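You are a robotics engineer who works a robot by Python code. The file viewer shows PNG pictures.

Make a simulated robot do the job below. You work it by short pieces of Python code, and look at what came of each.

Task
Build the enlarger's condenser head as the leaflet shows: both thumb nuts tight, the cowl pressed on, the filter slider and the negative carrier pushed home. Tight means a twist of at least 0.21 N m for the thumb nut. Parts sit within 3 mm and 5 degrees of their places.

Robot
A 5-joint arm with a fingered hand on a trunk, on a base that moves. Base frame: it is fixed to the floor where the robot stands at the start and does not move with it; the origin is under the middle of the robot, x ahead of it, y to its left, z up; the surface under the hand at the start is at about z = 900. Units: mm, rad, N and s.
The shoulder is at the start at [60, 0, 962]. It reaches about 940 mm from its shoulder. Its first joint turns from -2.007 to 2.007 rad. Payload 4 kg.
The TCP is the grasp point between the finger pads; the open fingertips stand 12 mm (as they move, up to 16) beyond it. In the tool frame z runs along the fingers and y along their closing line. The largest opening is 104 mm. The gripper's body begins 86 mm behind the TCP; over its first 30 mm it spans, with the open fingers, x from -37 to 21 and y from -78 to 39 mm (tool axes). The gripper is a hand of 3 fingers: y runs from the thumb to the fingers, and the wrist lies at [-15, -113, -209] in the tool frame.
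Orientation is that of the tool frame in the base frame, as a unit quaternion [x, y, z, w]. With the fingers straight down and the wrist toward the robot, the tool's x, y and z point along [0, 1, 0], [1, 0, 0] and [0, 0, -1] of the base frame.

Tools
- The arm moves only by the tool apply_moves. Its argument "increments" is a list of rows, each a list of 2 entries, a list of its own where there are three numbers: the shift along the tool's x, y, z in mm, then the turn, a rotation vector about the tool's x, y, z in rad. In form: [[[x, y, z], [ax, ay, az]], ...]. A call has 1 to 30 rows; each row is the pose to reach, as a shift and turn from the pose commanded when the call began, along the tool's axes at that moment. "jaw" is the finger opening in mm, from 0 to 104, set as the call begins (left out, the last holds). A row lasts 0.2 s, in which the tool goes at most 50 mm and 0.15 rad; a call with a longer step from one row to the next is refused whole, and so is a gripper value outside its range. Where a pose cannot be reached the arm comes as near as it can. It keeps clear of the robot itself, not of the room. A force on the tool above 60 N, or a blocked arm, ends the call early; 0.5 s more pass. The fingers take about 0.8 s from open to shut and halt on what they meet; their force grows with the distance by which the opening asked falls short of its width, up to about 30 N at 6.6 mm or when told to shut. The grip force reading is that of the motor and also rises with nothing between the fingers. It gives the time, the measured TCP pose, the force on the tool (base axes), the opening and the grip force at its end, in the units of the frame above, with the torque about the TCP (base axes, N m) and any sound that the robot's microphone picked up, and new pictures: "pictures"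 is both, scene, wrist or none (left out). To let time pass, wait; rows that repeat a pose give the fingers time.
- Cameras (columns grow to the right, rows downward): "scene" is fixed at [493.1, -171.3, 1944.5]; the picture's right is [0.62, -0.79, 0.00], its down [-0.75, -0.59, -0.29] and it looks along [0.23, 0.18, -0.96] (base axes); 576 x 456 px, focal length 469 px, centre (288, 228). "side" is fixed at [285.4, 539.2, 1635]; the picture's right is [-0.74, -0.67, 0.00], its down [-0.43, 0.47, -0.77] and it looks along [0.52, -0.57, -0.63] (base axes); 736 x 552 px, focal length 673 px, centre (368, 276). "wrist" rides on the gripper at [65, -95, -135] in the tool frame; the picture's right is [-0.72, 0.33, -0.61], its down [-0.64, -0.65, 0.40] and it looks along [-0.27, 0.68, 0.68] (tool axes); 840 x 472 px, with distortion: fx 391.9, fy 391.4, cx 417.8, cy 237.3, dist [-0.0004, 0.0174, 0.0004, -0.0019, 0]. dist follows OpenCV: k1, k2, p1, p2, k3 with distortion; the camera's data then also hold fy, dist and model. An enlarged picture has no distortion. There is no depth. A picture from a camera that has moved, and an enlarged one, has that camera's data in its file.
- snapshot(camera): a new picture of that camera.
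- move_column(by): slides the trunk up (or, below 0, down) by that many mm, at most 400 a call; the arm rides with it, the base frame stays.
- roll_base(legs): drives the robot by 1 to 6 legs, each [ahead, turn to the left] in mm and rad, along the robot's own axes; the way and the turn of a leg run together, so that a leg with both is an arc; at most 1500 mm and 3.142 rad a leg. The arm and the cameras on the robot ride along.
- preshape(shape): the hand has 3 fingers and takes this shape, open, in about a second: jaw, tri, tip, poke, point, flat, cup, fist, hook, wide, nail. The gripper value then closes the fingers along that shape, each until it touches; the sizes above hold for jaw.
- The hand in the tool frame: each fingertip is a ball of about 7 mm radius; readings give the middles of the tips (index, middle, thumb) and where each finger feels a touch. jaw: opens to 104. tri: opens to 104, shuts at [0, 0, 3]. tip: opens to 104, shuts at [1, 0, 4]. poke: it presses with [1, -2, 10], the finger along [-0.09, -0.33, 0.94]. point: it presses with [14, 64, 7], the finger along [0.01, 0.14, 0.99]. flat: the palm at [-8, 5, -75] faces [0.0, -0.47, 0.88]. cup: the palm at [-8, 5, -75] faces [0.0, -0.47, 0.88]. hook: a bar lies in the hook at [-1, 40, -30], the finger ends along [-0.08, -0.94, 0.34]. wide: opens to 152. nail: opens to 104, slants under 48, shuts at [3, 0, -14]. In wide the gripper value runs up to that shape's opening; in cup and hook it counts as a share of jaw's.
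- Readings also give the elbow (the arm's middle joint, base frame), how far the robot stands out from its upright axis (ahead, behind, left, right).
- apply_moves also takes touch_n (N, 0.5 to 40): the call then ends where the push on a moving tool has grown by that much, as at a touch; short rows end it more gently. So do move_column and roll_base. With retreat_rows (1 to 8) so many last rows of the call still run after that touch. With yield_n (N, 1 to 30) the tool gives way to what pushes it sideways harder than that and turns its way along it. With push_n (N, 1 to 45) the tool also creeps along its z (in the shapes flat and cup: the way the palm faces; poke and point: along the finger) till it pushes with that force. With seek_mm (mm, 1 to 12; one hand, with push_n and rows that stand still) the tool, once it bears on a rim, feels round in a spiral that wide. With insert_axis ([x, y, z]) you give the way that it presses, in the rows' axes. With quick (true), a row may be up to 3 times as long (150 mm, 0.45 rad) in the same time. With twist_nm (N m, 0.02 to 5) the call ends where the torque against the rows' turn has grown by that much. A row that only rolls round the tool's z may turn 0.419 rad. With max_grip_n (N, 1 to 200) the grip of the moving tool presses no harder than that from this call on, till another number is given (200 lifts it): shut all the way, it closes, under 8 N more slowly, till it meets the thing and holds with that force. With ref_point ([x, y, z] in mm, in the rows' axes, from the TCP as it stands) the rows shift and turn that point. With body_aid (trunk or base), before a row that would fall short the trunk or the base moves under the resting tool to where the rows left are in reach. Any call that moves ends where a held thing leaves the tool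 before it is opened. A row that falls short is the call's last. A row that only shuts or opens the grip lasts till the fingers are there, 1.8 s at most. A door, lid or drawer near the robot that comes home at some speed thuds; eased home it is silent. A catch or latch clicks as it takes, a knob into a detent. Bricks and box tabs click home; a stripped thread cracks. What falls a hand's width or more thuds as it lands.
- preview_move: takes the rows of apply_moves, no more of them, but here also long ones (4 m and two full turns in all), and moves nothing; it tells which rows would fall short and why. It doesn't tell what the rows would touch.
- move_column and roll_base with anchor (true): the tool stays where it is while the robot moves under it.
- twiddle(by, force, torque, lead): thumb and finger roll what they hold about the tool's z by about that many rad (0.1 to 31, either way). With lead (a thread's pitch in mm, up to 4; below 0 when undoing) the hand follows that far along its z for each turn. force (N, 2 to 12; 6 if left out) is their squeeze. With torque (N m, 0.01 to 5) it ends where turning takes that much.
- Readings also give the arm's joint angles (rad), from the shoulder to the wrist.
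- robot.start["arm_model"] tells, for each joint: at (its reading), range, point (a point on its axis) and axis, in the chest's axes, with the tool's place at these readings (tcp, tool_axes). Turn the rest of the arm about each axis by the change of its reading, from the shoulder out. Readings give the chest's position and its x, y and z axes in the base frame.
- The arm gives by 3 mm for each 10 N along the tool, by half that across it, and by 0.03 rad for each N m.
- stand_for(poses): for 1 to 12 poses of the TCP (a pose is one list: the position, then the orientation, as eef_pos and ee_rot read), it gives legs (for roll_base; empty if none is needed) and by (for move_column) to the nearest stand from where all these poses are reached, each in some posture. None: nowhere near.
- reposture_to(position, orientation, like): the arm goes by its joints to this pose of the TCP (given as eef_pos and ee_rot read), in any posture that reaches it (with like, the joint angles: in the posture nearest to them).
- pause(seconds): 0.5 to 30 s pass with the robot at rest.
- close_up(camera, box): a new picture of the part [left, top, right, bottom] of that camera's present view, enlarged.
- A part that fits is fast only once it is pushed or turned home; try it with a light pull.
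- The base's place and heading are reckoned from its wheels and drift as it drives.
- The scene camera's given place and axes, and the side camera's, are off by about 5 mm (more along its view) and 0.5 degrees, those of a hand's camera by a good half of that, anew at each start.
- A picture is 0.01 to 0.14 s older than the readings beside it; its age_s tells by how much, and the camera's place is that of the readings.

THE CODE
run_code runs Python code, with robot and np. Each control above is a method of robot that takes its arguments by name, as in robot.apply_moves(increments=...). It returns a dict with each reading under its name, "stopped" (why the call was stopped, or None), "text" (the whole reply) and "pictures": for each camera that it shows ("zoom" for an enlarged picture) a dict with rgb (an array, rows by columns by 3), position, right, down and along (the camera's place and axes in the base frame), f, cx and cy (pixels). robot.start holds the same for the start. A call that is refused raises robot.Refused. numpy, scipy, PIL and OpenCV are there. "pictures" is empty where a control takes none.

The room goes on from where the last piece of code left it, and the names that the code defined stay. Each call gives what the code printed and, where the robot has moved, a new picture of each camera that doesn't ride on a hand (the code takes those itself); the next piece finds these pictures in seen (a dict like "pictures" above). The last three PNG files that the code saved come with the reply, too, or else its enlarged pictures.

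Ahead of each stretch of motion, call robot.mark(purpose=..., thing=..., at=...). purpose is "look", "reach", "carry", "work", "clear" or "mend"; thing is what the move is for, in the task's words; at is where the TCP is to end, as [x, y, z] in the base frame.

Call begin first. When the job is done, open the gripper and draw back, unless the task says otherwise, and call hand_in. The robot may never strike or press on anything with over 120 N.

Request:
begin()

```text
The code runs in /workdir/runs/start0.
time_s: 0.0
eef_pos: [563.6, 8.9, 1202.1]
ee_rot: [0.709, 0.705, -0.003, 0.002]
ft_force: [-0.6, -0.4, 0.1]
torque: [0.01, 0.0, -0.02]
gripper_width: 103.7
grip_force: 0.1
shape: jaw
fingertips: [[5.8, 58.2, 2.0], [-10.2, 58.7, 3.8], [-0.2, -59.2, 2.2]]
joint angles: [0.012, 0.045, 0.0, 1.309, 0.0, 1.141, -0.01]
elbow: [113.8, -2.1, 1299.0]
trunk travel left (down, up): [-475.0, 515.0]
robot x, y, heading: [-0.8, -3.1, -0.0]
stands out: [640.0, 286.0, 326.0, 326.0]
chest position: [0.4, -0.8, 962.5]
chest axes: [[1.0, 0.0, 0.0], [0.0, 1.0, -0.0001], [0.0, 0.0001, 1.0]]
at 0 s; pictures: scene, side
```

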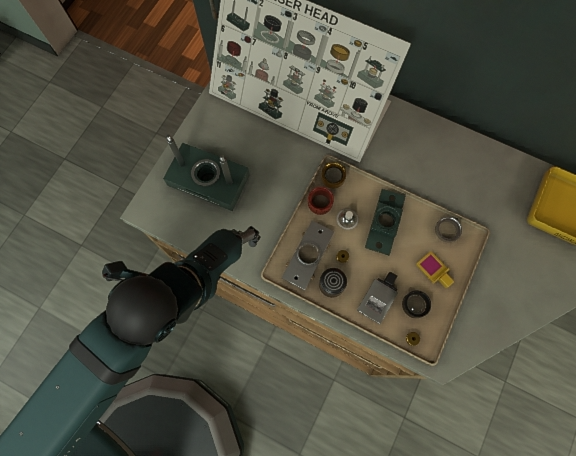

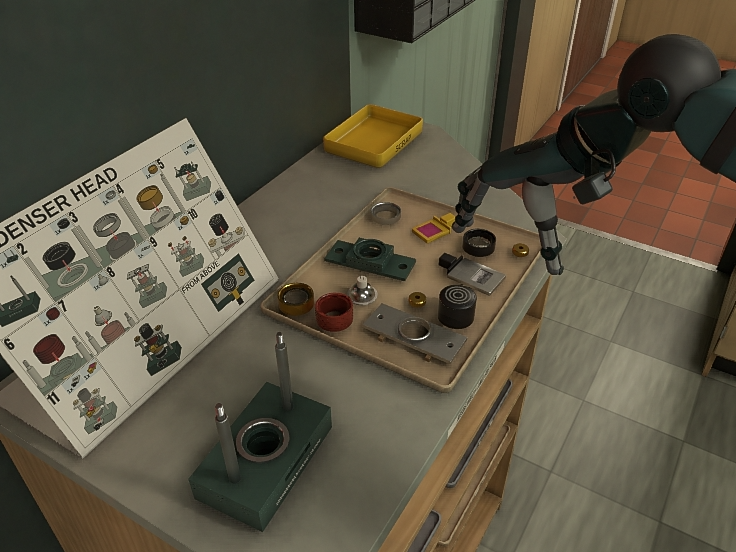

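```python
from PIL import Image
import cv2, json
print(robot.start.keys())
print(robot.start['arm_model'])
def save(r,name,key='zoom'):
    Image.fromarray(r['pictures'][key]['rgb']).save(name)
r=robot.close_up(camera='scene',box=[205,0,415,165]); save(r,'a.png'); print(r['text'])
print({k:v for k,v in r['pictures']['zoom'].items() if k!='rgb'}, r['pictures']['zoom']['rgb'].shape)
r=robot.close_up(camera='side',box=[0,110,290,460]); save(r,'b.png')
r=robot.close_up(camera='scene',box=[255,150,500,375]); save(r,'c.png')
```

```text
dict_keys(['stopped', 'text', 'time_s', 'eef_pos', 'ee_rot', 'ft_force', 'torque', 'gripper_width', 'grip_force', 'shape', 'fingertips', 'joint angles', 'elbow', 'trunk travel left (down, up)', 'robot x, y, heading', 'stands out', 'chest position', 'chest axes', 'pictures', 'arm_model'])
{'at': [0.01292, 0.04485, 0.0, 1.30917, 0.0, 1.14197, -0.01047], 'range': [[-1.95477, 1.95477], [-0.31416, 2.70526], [0.0, 0.0], [0.03491, 2.56563], [0.0, 0.0], [-2.00713, 2.00713], [-3.00197, 3.00197]], 'point': [[60.0, -0.1, -99.9], [60.0, -0.1, 0.1], [64.5, -0.1, 101.8], [112.5, -0.8, 337.4], [215.3, -2.1, 398.3], [450.8, -5.1, 450.2], [492.9, -5.7, 394.3]], 'axis': [[0.0, 0.0001, -1.0], [0.0128, 0.9999, 0.0001], [0.0, 0.0, 0.0], [0.0128, 0.9999, 0.0001], [0.0, 0.0, 0.0], [0.0128, 0.9999, 0.0001], [0.6017, -0.0077, -0.7987]], 'slides': [False, False, False, False, False, False, False], 'tcp': [564.3, 8.2, 240.9], 'tool_axes': [[0.0044, 1.0, -0.0063], [1.0, -0.0044, -0.0001], [-0.0001, -0.0063, -1.0]]}
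2.74 times; it has an f, cx and cy of its own
{'position': array([ 493.1, -171.3, 1944.5]), 'right': array([ 0.6185, -0.7858,  0.    ]), 'down': array([-0.7511, -0.5911, -0.2941]), 'along': array([ 0.2311,  0.1819, -0.9558]), 'f': 1287.3, 'cx': 227.7, 'cy': 625.4, 'age_s': 0.101} (456, 576, 3)
at 0 s; pictures: a.png, b.png, c.png
```

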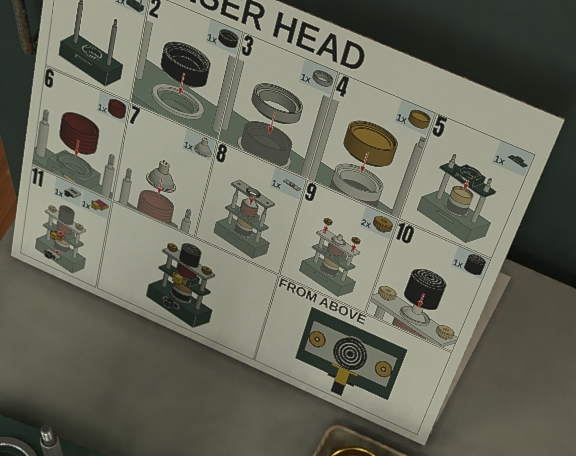

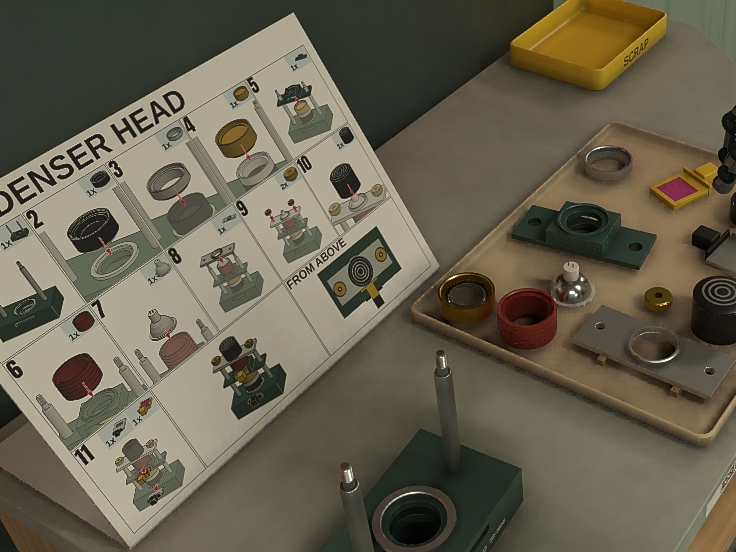

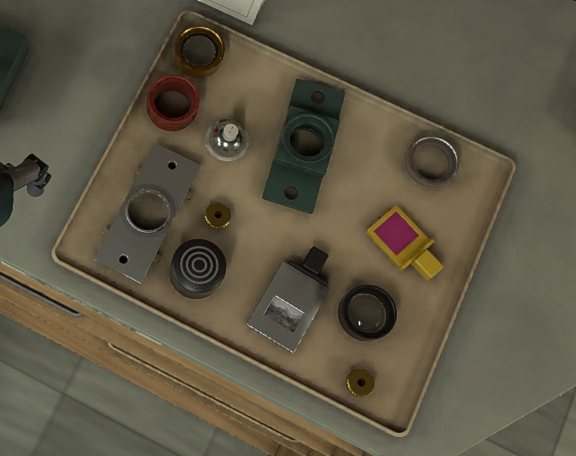

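```python
def zoom(cam,box,name=None,scale=1.0):
    r=robot.close_up(camera=cam,box=list(map(float,box))); p=r['pictures']['zoom']
    if name:
        im=Image.fromarray(p['rgb'])
        if scale!=1: im=im.resize((int(im.width*scale),int(im.height*scale)),Image.BICUBIC)
        im.save(name)
    return p
zoom('scene',[212,0,308,76],'a.png',2)
zoom('scene',[290,20,400,107],'b.png',2)
zoom('scene',[208,55,304,131],'c.png',2)
```

```text
at 0 s; pictures: a.png, b.png, c.png
```

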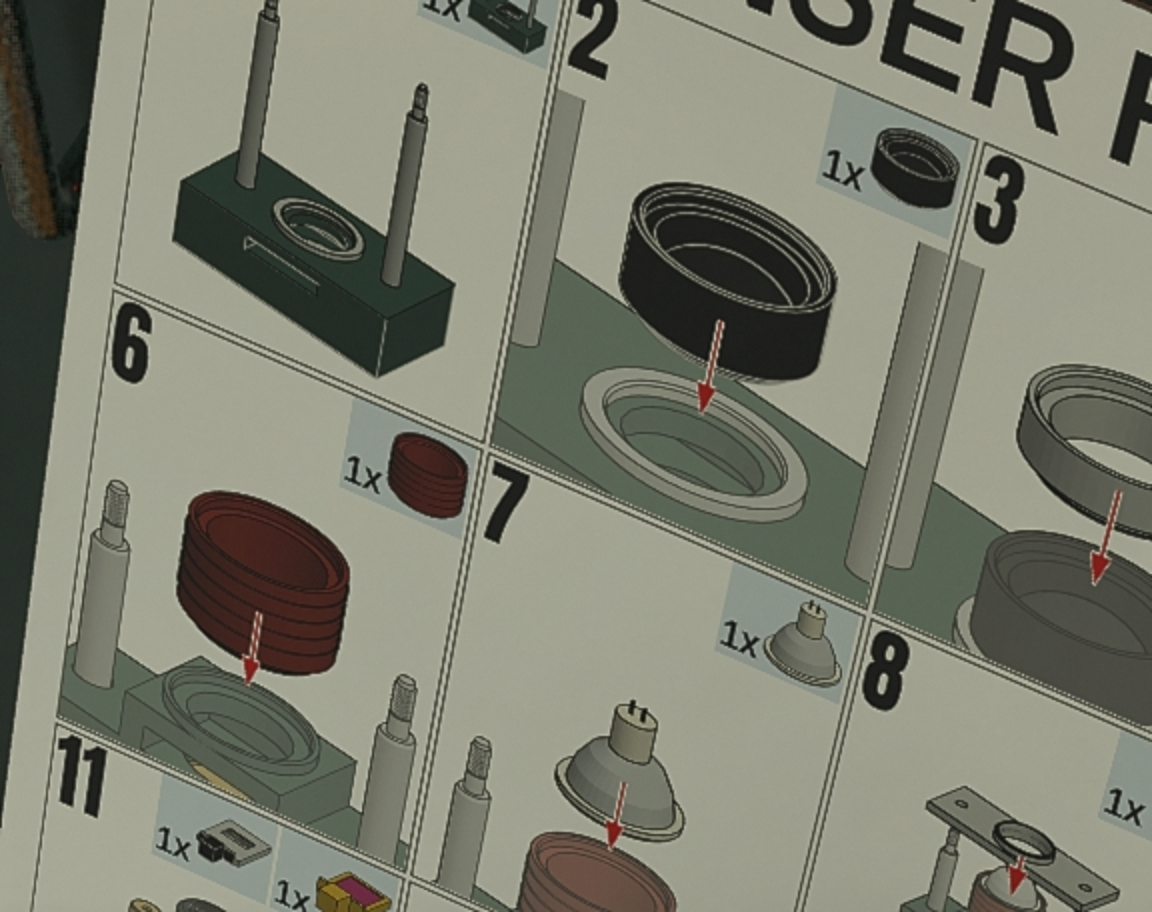

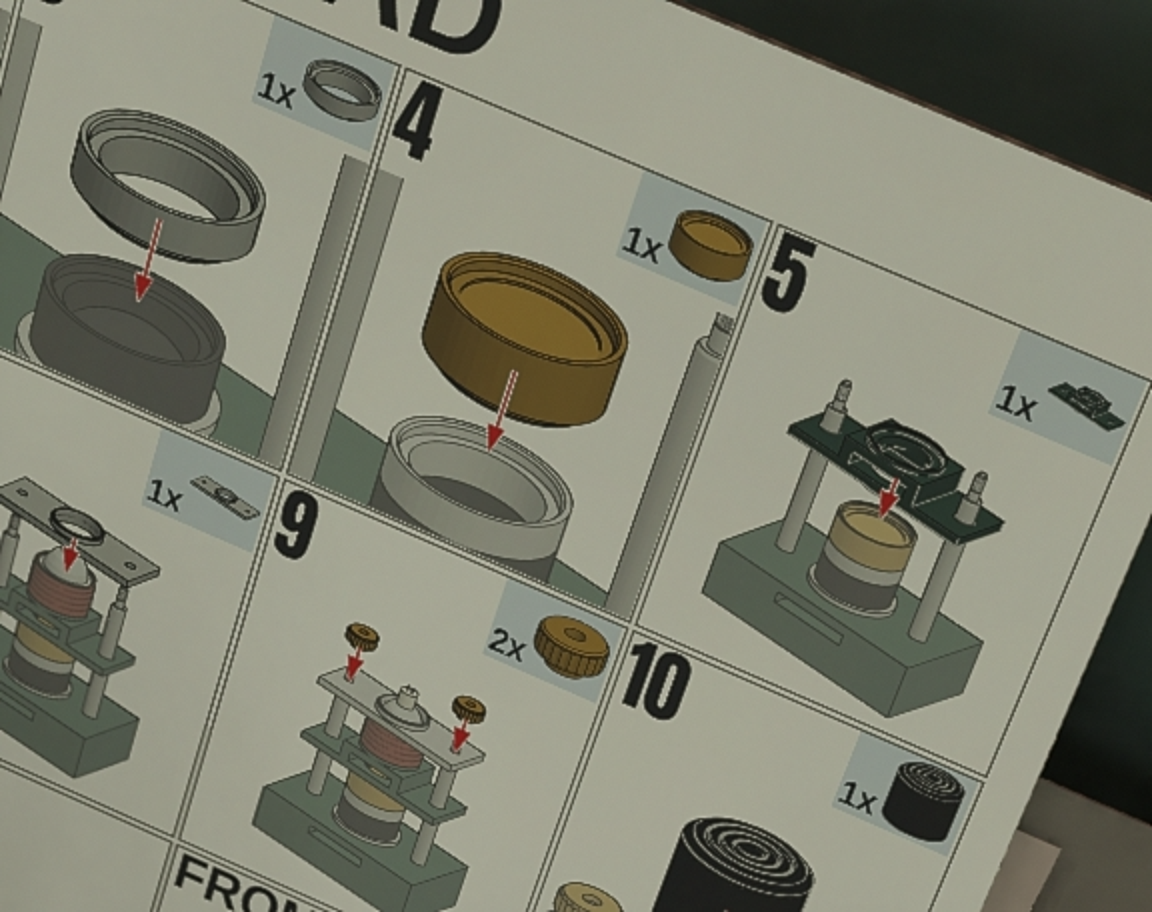

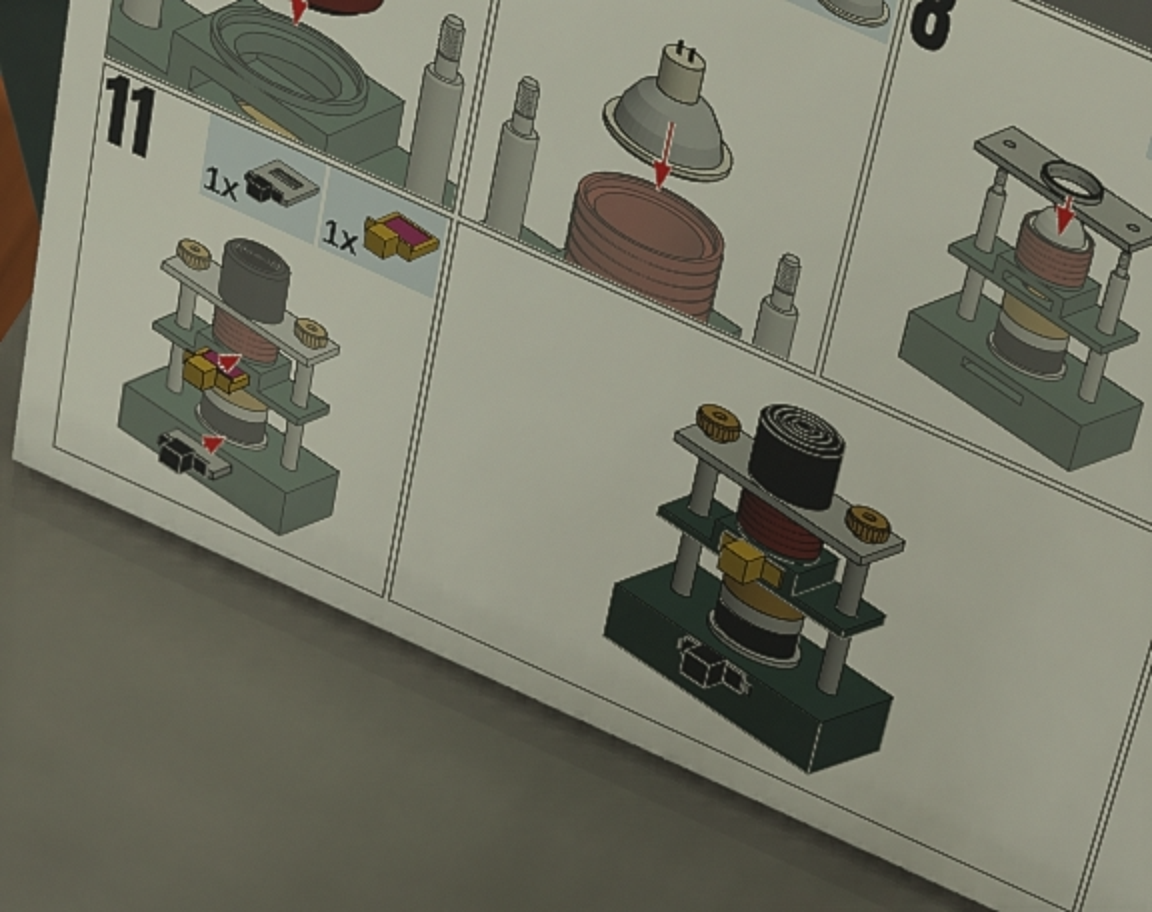

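```python
zoom('scene',[285,70,381,146],'a.png',2)
zoom('side',[40,350,163,442],'b.png',1.5)
zoom('side',[115,300,238,392],'c.png',1.5)
```

```text
at 0 s; pictures: a.png, b.png, c.png
```

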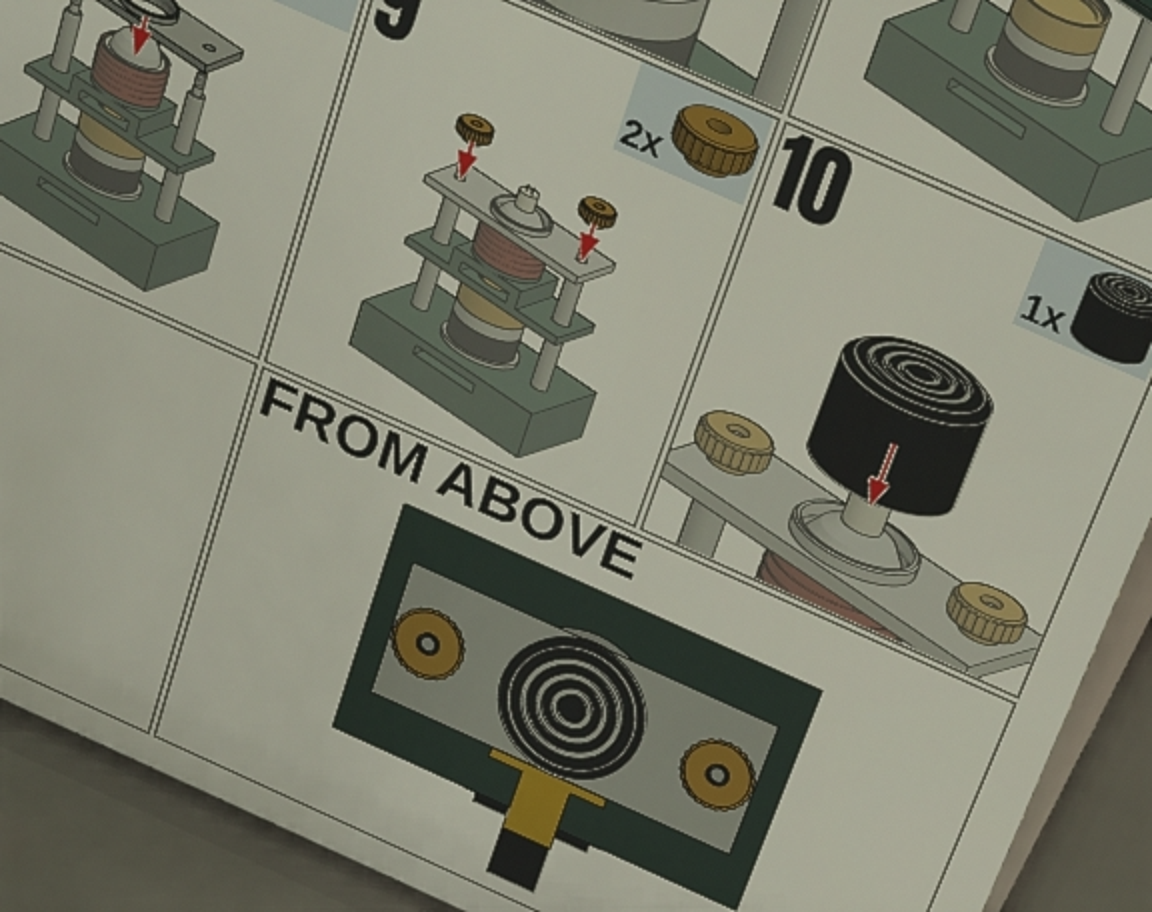

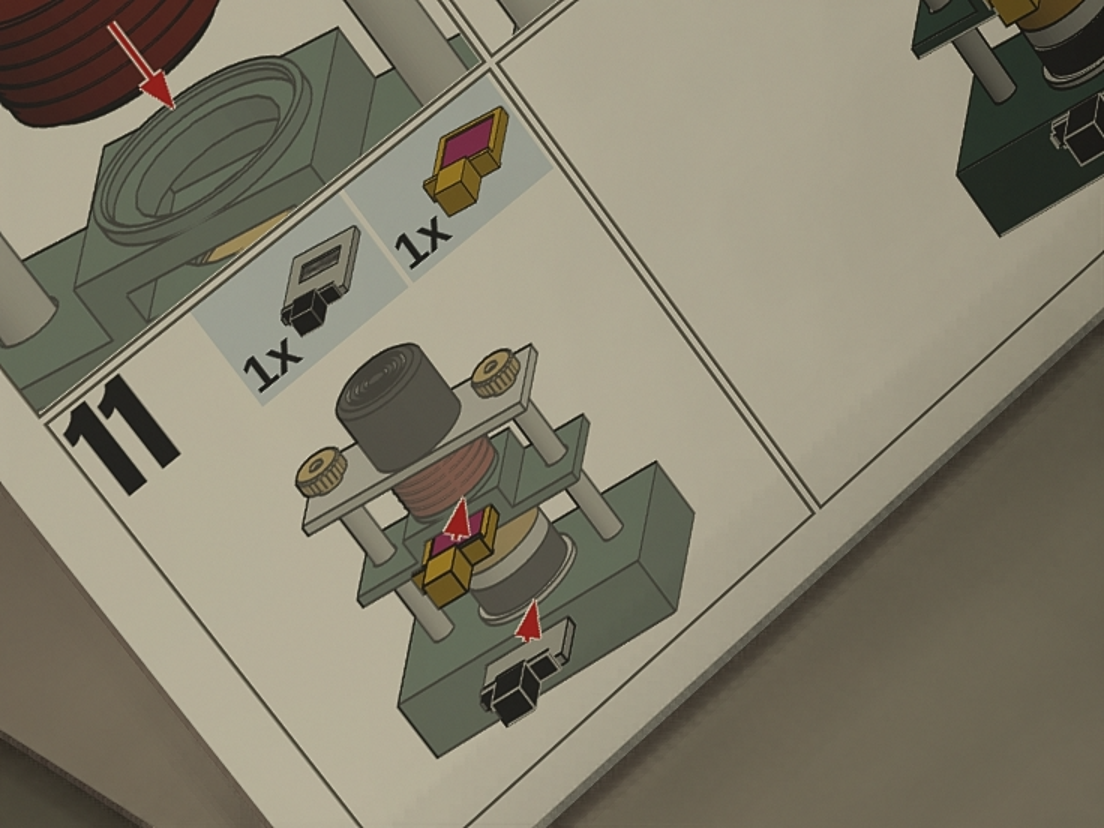

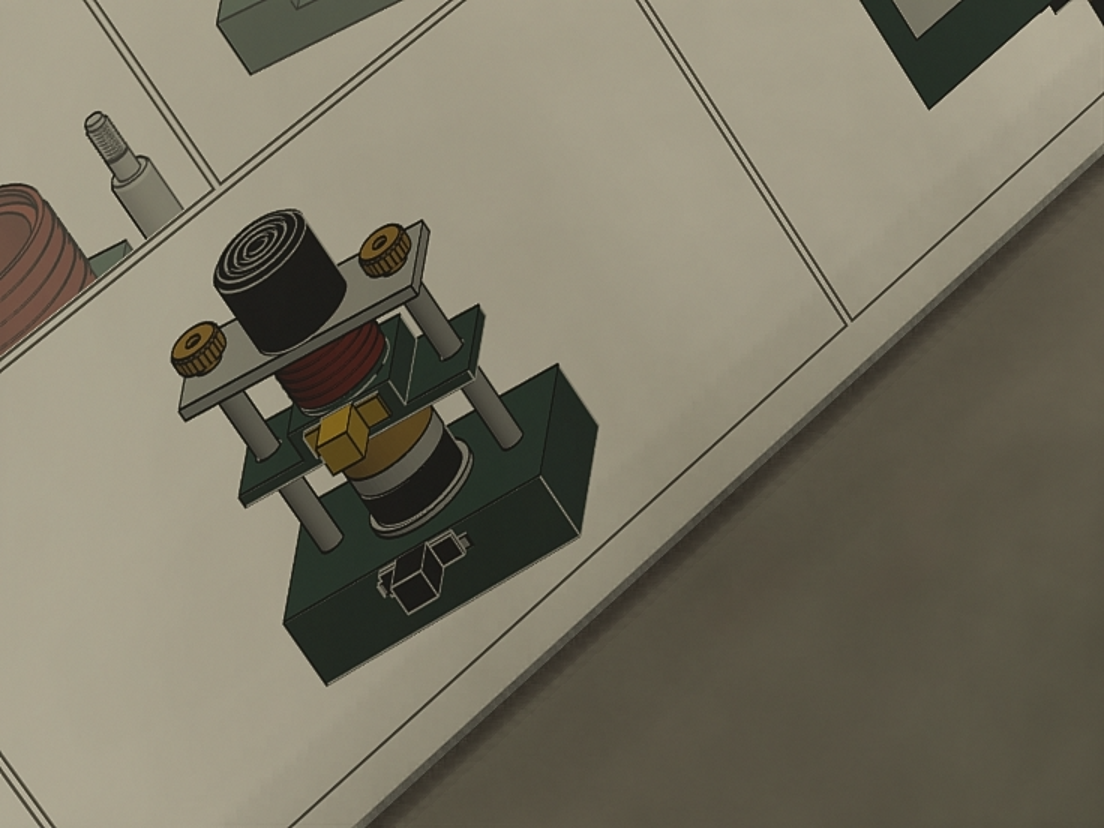

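```python
zoom('side',[170,320,350,540],'a.png',1.5)
zoom('side',[265,225,425,345],'b.png',1.5)
zoom('side',[350,265,490,370],'c.png',1.5)
```

```text
at 0 s; pictures: a.png, b.png, c.png
```

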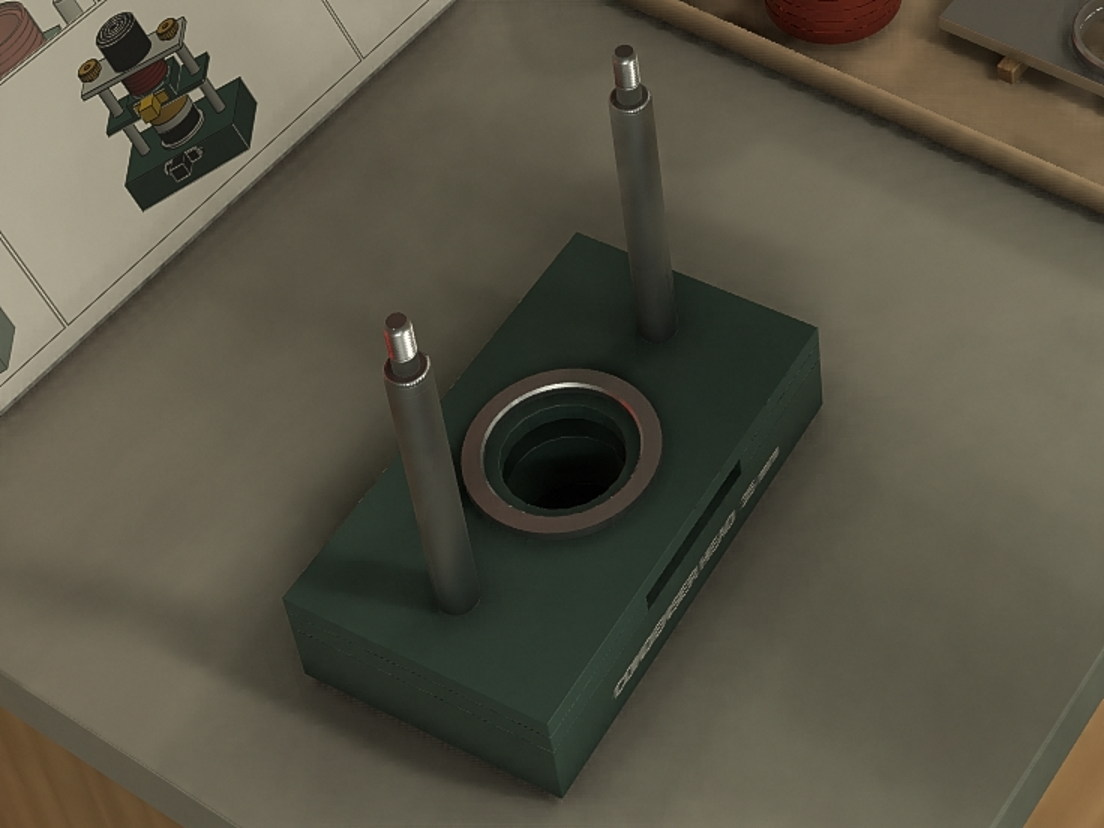

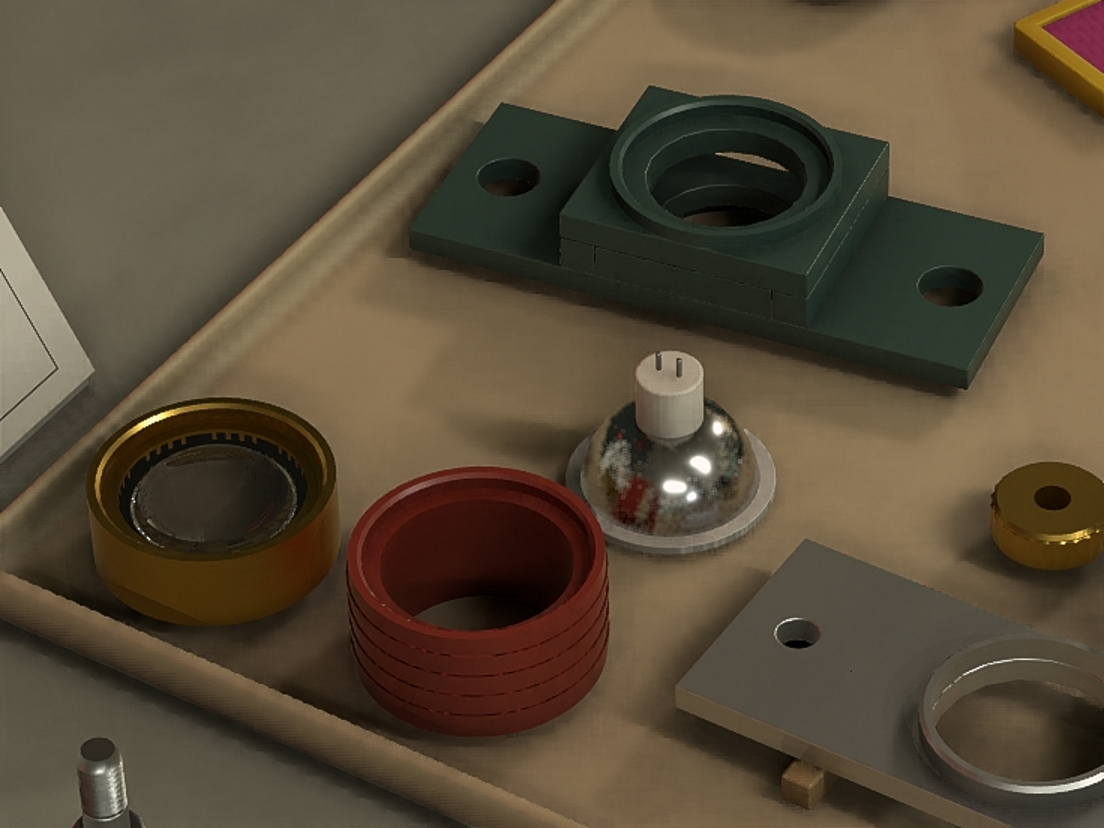

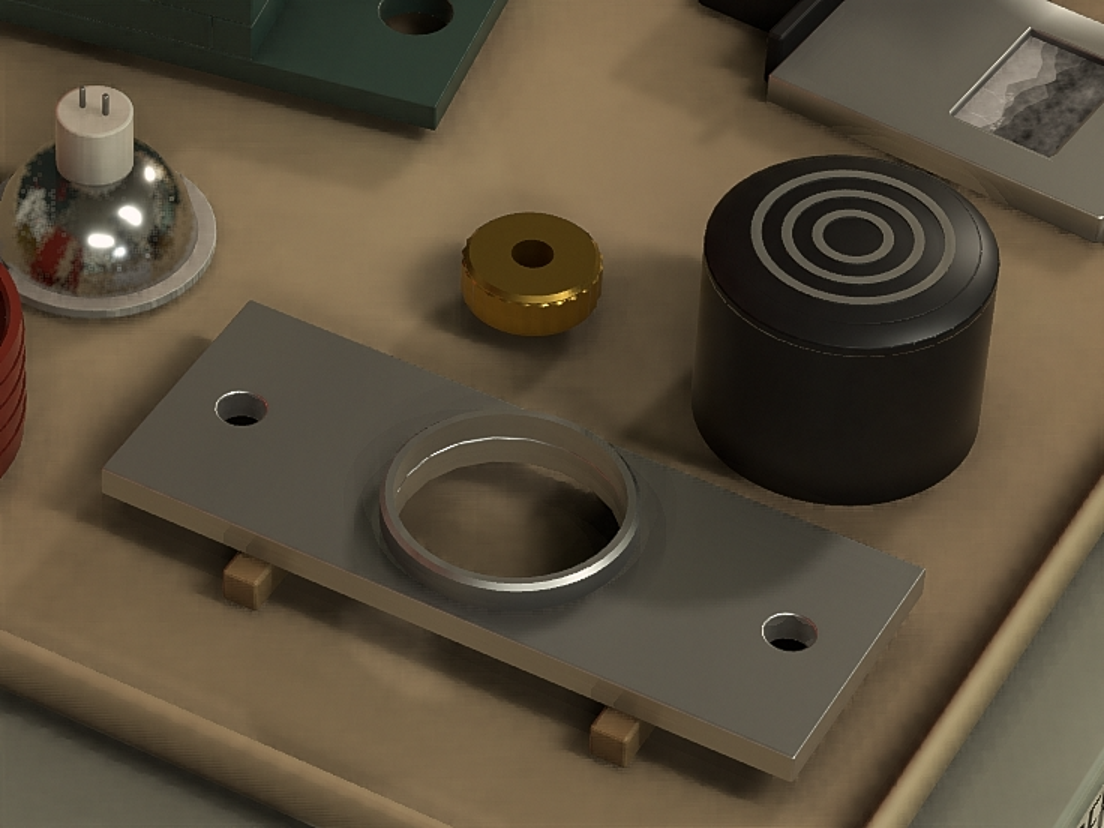

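```python
zoom('side',[400,195,540,300],'a.png',1.5)
zoom('scene',[150,125,262,215],'b.png',2)
r=robot.snapshot(camera='wrist'); save(r,'c.png','wrist'); print({k:v for k,v in r['pictures']['wrist'].items() if k!='rgb'})
```

```text
{'position': array([ 469.4,   72.9, 1336.6]), 'right': array([ 0.3228, -0.7168,  0.618 ]), 'down': array([-0.6557, -0.6402, -0.4002]), 'along': array([ 0.6825, -0.276 , -0.6767]), 'f': 391.9, 'cx': 417.8, 'cy': 237.3, 'fy': 391.4, 'dist': array([-0.0004,  0.0174,  0.0004, -0.0019,  0.    ]), 'model': 'radial', 'age_s': 0.051}
at 0 s; pictures: a.png, b.png, c.png
```

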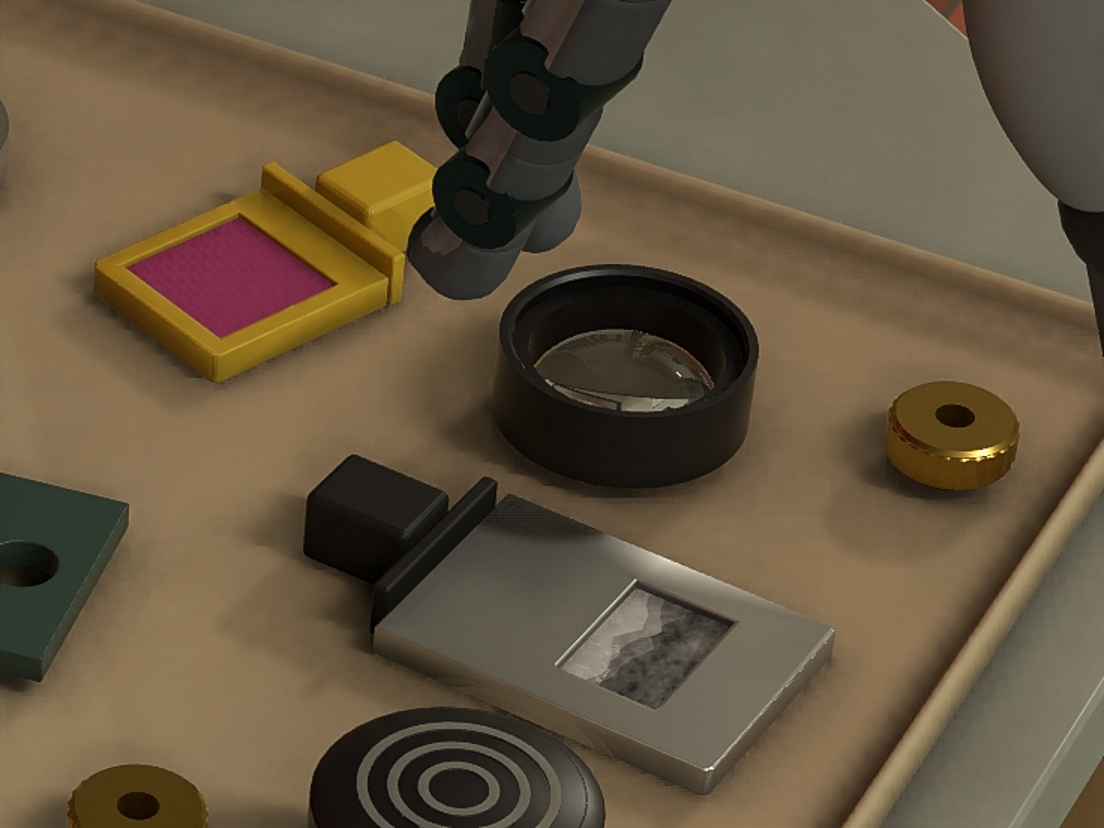

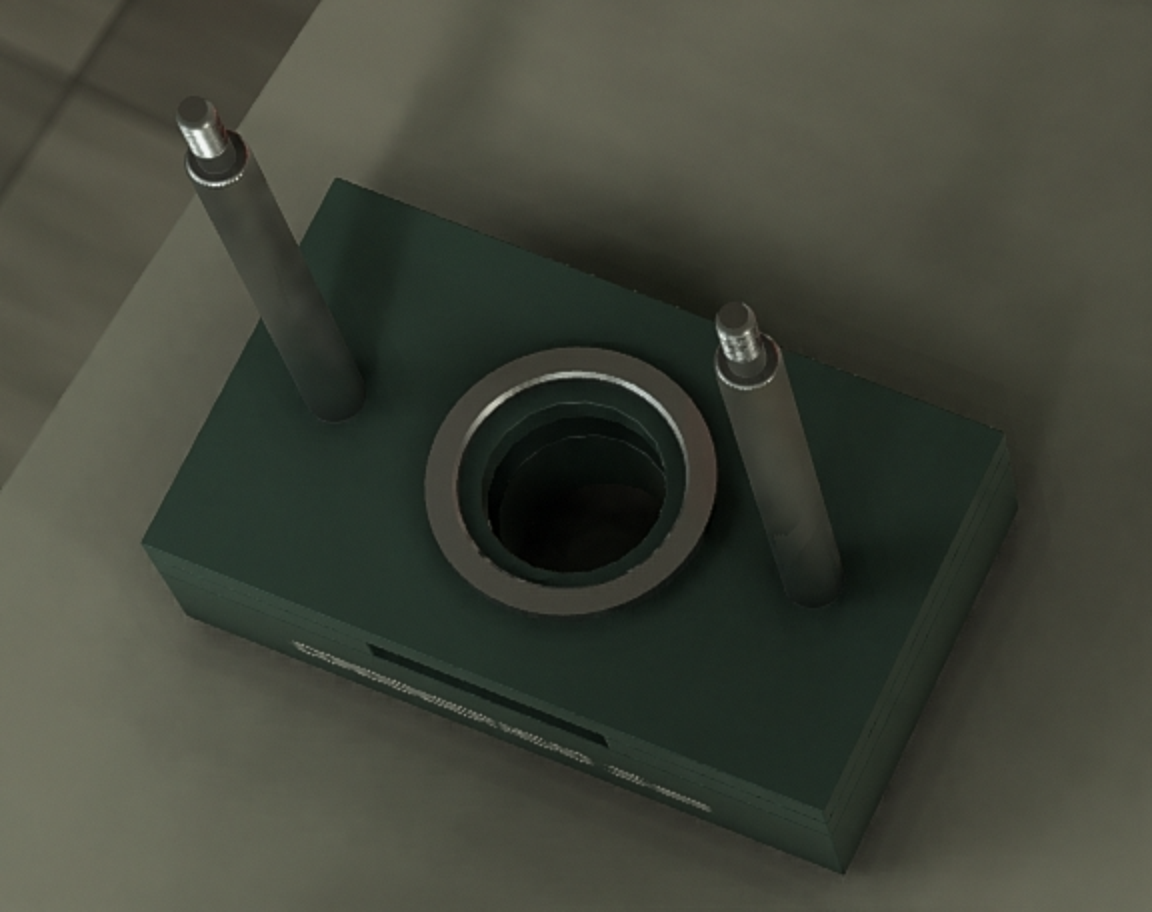

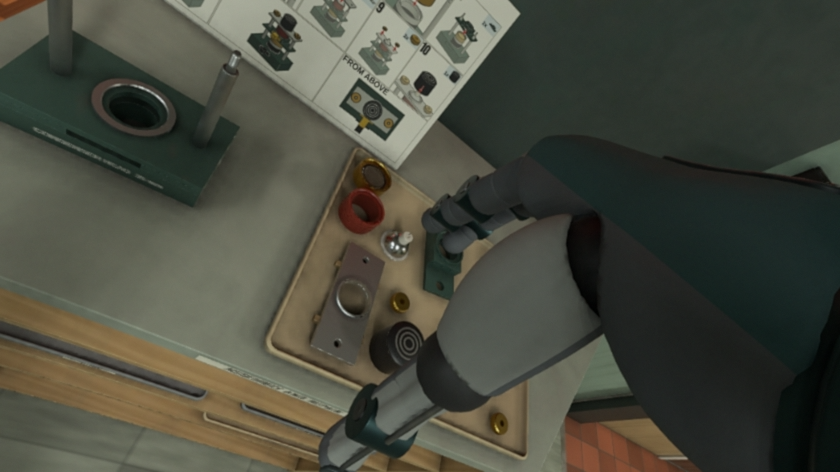

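```python
from scipy.spatial.transform import Rotation as Rot
from scipy.optimize import least_squares
import pickle, time
np.set_printoptions(precision=2,suppress=True,linewidth=160)
SZ={'scene':(576,456),'side':(736,552),'wrist':(840,472)}
def meta(p): return {k:v for k,v in p.items() if k!='rgb'}
for cam,box in [('scene',[96,76,192,152]),('side',[100,92,100+736/6,184]),('wrist',[140,100,280,100+472/6])]:
    p=zoom(cam,box); print(cam,meta(p),p['rgb'].shape)
for k,v in robot.start['pictures'].items(): print(k,meta(v))
print(robot.start['ee_rot'],robot.start['eef_pos'])
import os; print(os.getcwd())
```

```text
scene {'position': array([ 493.1, -171.3, 1944.5]), 'right': array([ 0.62, -0.79,  0.  ]), 'down': array([-0.75, -0.59, -0.29]), 'along': array([ 0.23,  0.18, -0.96]), 'f': 2815.9, 'cx': 1152.0, 'cy': 912.0, 'age_s': 0.101} (456, 576, 3)
side {'position': array([ 285.4,  539.2, 1635. ]), 'right': array([-0.74, -0.67,  0.  ]), 'down': array([-0.43,  0.47, -0.77]), 'along': array([ 0.52, -0.57, -0.63]), 'f': 4037.4, 'cx': 1607.6, 'cy': 1103.8, 'age_s': 0.108} (552, 736, 3)
wrist {'position': array([ 469.4,   72.9, 1336.6]), 'right': array([ 0.32, -0.72,  0.62]), 'down': array([-0.66, -0.64, -0.4 ]), 'along': array([ 0.68, -0.28, -0.68]), 'f': 2356.3, 'cx': 1661.2, 'cy': 825.3, 'age_s': 0.051} (475, 840, 3)
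scene {'position': array([ 493.1, -171.3, 1944.5]), 'right': array([ 0.62, -0.79,  0.  ]), 'down': array([-0.75, -0.59, -0.29]), 'along': array([ 0.23,  0.18, -0.96]), 'f': 469.3, 'cx': 288.0, 'cy': 228.0, 'age_s': 0.101}
wrist {'position': array([ 469.4,   72.9, 1336.6]), 'right': array([ 0.32, -0.72,  0.62]), 'down': array([-0.66, -0.64, -0.4 ]), 'along': array([ 0.68, -0.28, -0.68]), 'f': 391.9, 'cx': 417.8, 'cy': 237.3, 'fy': 391.4, 'dist': array([-0.  ,  0.02,  0.  , -0.  ,  0.  ]), 'model': 'radial', 'age_s': 0.051}
side {'position': array([ 285.4,  539.2, 1635. ]), 'right': array([-0.74, -0.67,  0.  ]), 'down': array([-0.43,  0.47, -0.77]), 'along': array([ 0.52, -0.57, -0.63]), 'f': 673.1, 'cx': 368.0, 'cy': 276.0, 'age_s': 0.108}
[0.709, 0.705, -0.003, 0.002] [563.6, 8.9, 1202.1]
/workdir/runs/start0
at 0 s; pictures: 017_zoom.png, 018_zoom.png, 019_zoom.png
```

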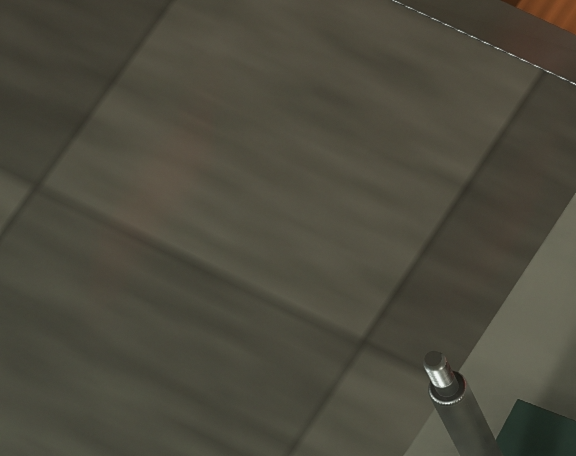

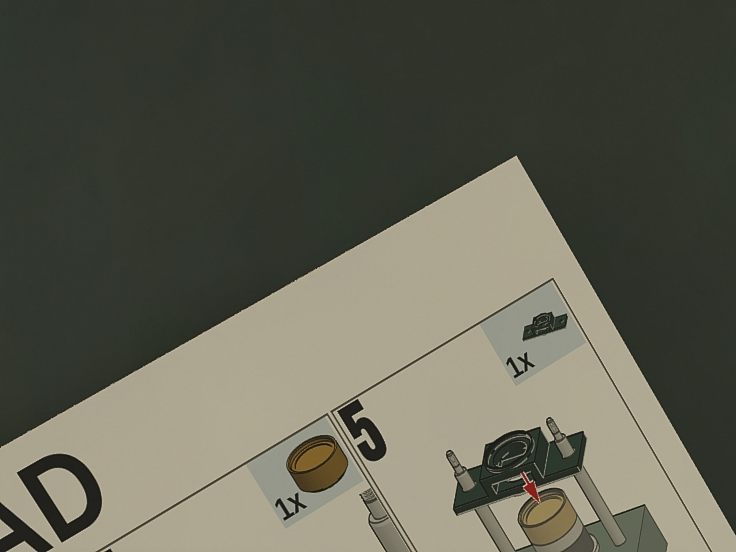

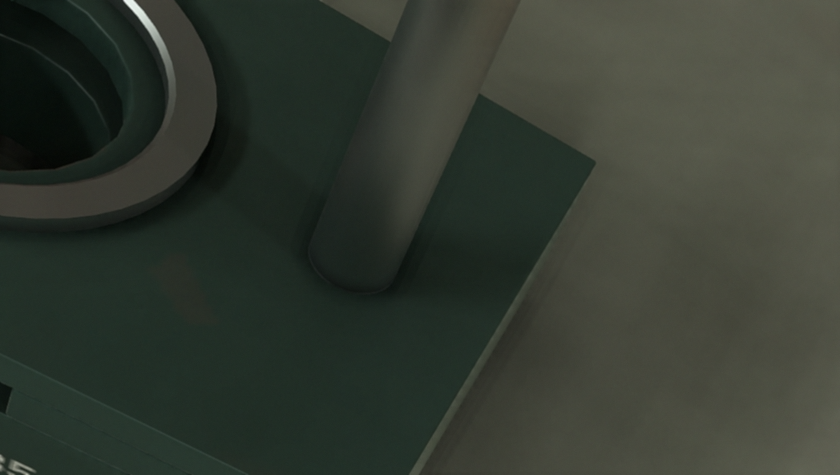

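```python
class Cam:
    def __init__(s,pos,R,f,cx,cy,img=None,name=''):
        s.pos=np.array(pos,float); s.R=np.array(R,float); s.f=f; s.cx=cx; s.cy=cy; s.img=img; s.name=name
    def proj(s,P):
        q=(np.asarray(P,float)-s.pos)@s.R.T
        return np.stack([s.cx+s.f*q[...,0]/q[...,2], s.cy+s.f*q[...,1]/q[...,2]],-1)
    def ray(s,uv):
        uv=np.asarray(uv,float)
        d=np.stack([(uv[...,0]-s.cx)/s.f,(uv[...,1]-s.cy)/s.f,np.ones(uv.shape[:-1])],-1)@s.R
        return d/np.linalg.norm(d,axis=-1,keepdims=True)
    def onz(s,uv,z):
        d=s.ray(uv); t=(z-s.pos[2])/d[...,2]
        return s.pos+d*t[...,None]
    def moved(s,dp,dr):
        return Cam(s.pos+dp,s.R@Rot.from_rotvec(dr).as_matrix().T,s.f,s.cx,s.cy,s.img,s.name)
def orth(R):
    U,_,Vt=np.linalg.svd(R); return U@Vt
BASEK={'scene':(469.3167,288.,228.),'side':(673.1,368.,276.),'wrist':(391.9,417.8,237.3)}
def mosaic(cam,box=None,k=6):
    # continuous pixel coords: pixel i covers [i,i+1)
    W,H=SZ[cam]; f0,cx0,cy0=BASEK[cam]
    if box is None: box=[0,0,W,H]
    box=[int(max(0,np.floor(box[0]))),int(max(0,np.floor(box[1]))),int(min(W,np.ceil(box[2]))),int(min(H,np.ceil(box[3])))]
    tw,th=int(W/k),int(H/k)
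    img=np.zeros((int(H*k),int(W*k),3),np.uint8)
    F,CX,CY=f0*k,cx0*k,cy0*k
    def starts(a,b,t,L):
        n=max(1,int(np.ceil((b-a-4)/(t-4))))
        if n==1: return [int(min(max(0,(a+b-t)//2),L-t))]
        return [int(round(v)) for v in np.linspace(a,b-t,n)]
    for y in starts(box[1],box[3],th,H):
        for x in starts(box[0],box[2],tw,W):
            p=zoom(cam,[x,y,x+tw,y+th]); s=F/p['f']
            h,w=p['rgb'].shape[:2]
            x0=int(np.ceil(CX-s*p['cx']))+2; y0=int(np.ceil(CY-s*p['cy']))+2
            x1=int(CX+s*(w-p['cx']))-2; y1=int(CY+s*(h-p['cy']))-2
            x0=max(x0,0);y0=max(y0,0);x1=min(x1,img.shape[1]);y1=min(y1,img.shape[0])
            if x1<=x0 or y1<=y0: continue
            M=np.array([[1/s,0,(x0+.5-CX)/s+p['cx']-.5],[0,1/s,(y0+.5-CY)/s+p['cy']-.5]])
            img[y0:y1,x0:x1]=cv2.warpAffine(p['rgb'],M,(x1-x0,y1-y0),flags=cv2.INTER_CUBIC|cv2.WARP_INVERSE_MAP,borderMode=cv2.BORDER_REPLICATE)
    return Cam(p['position'],orth(np.array([p['right'],p['down'],p['along']])),F,CX,CY,img,cam)
t=time.time()
S0=mosaic('scene'); D0=mosaic('side'); W0=mosaic('wrist')
print(time.time()-t)
for n,c in zip('abc',[S0,D0,W0]):
    Image.fromarray(c.img).resize((c.img.shape[1]//3,c.img.shape[0]//3),Image.LANCZOS).save(n+'.png')
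```

```text
162.26691842079163
at 0 s; pictures: a.png, b.png, c.png
```

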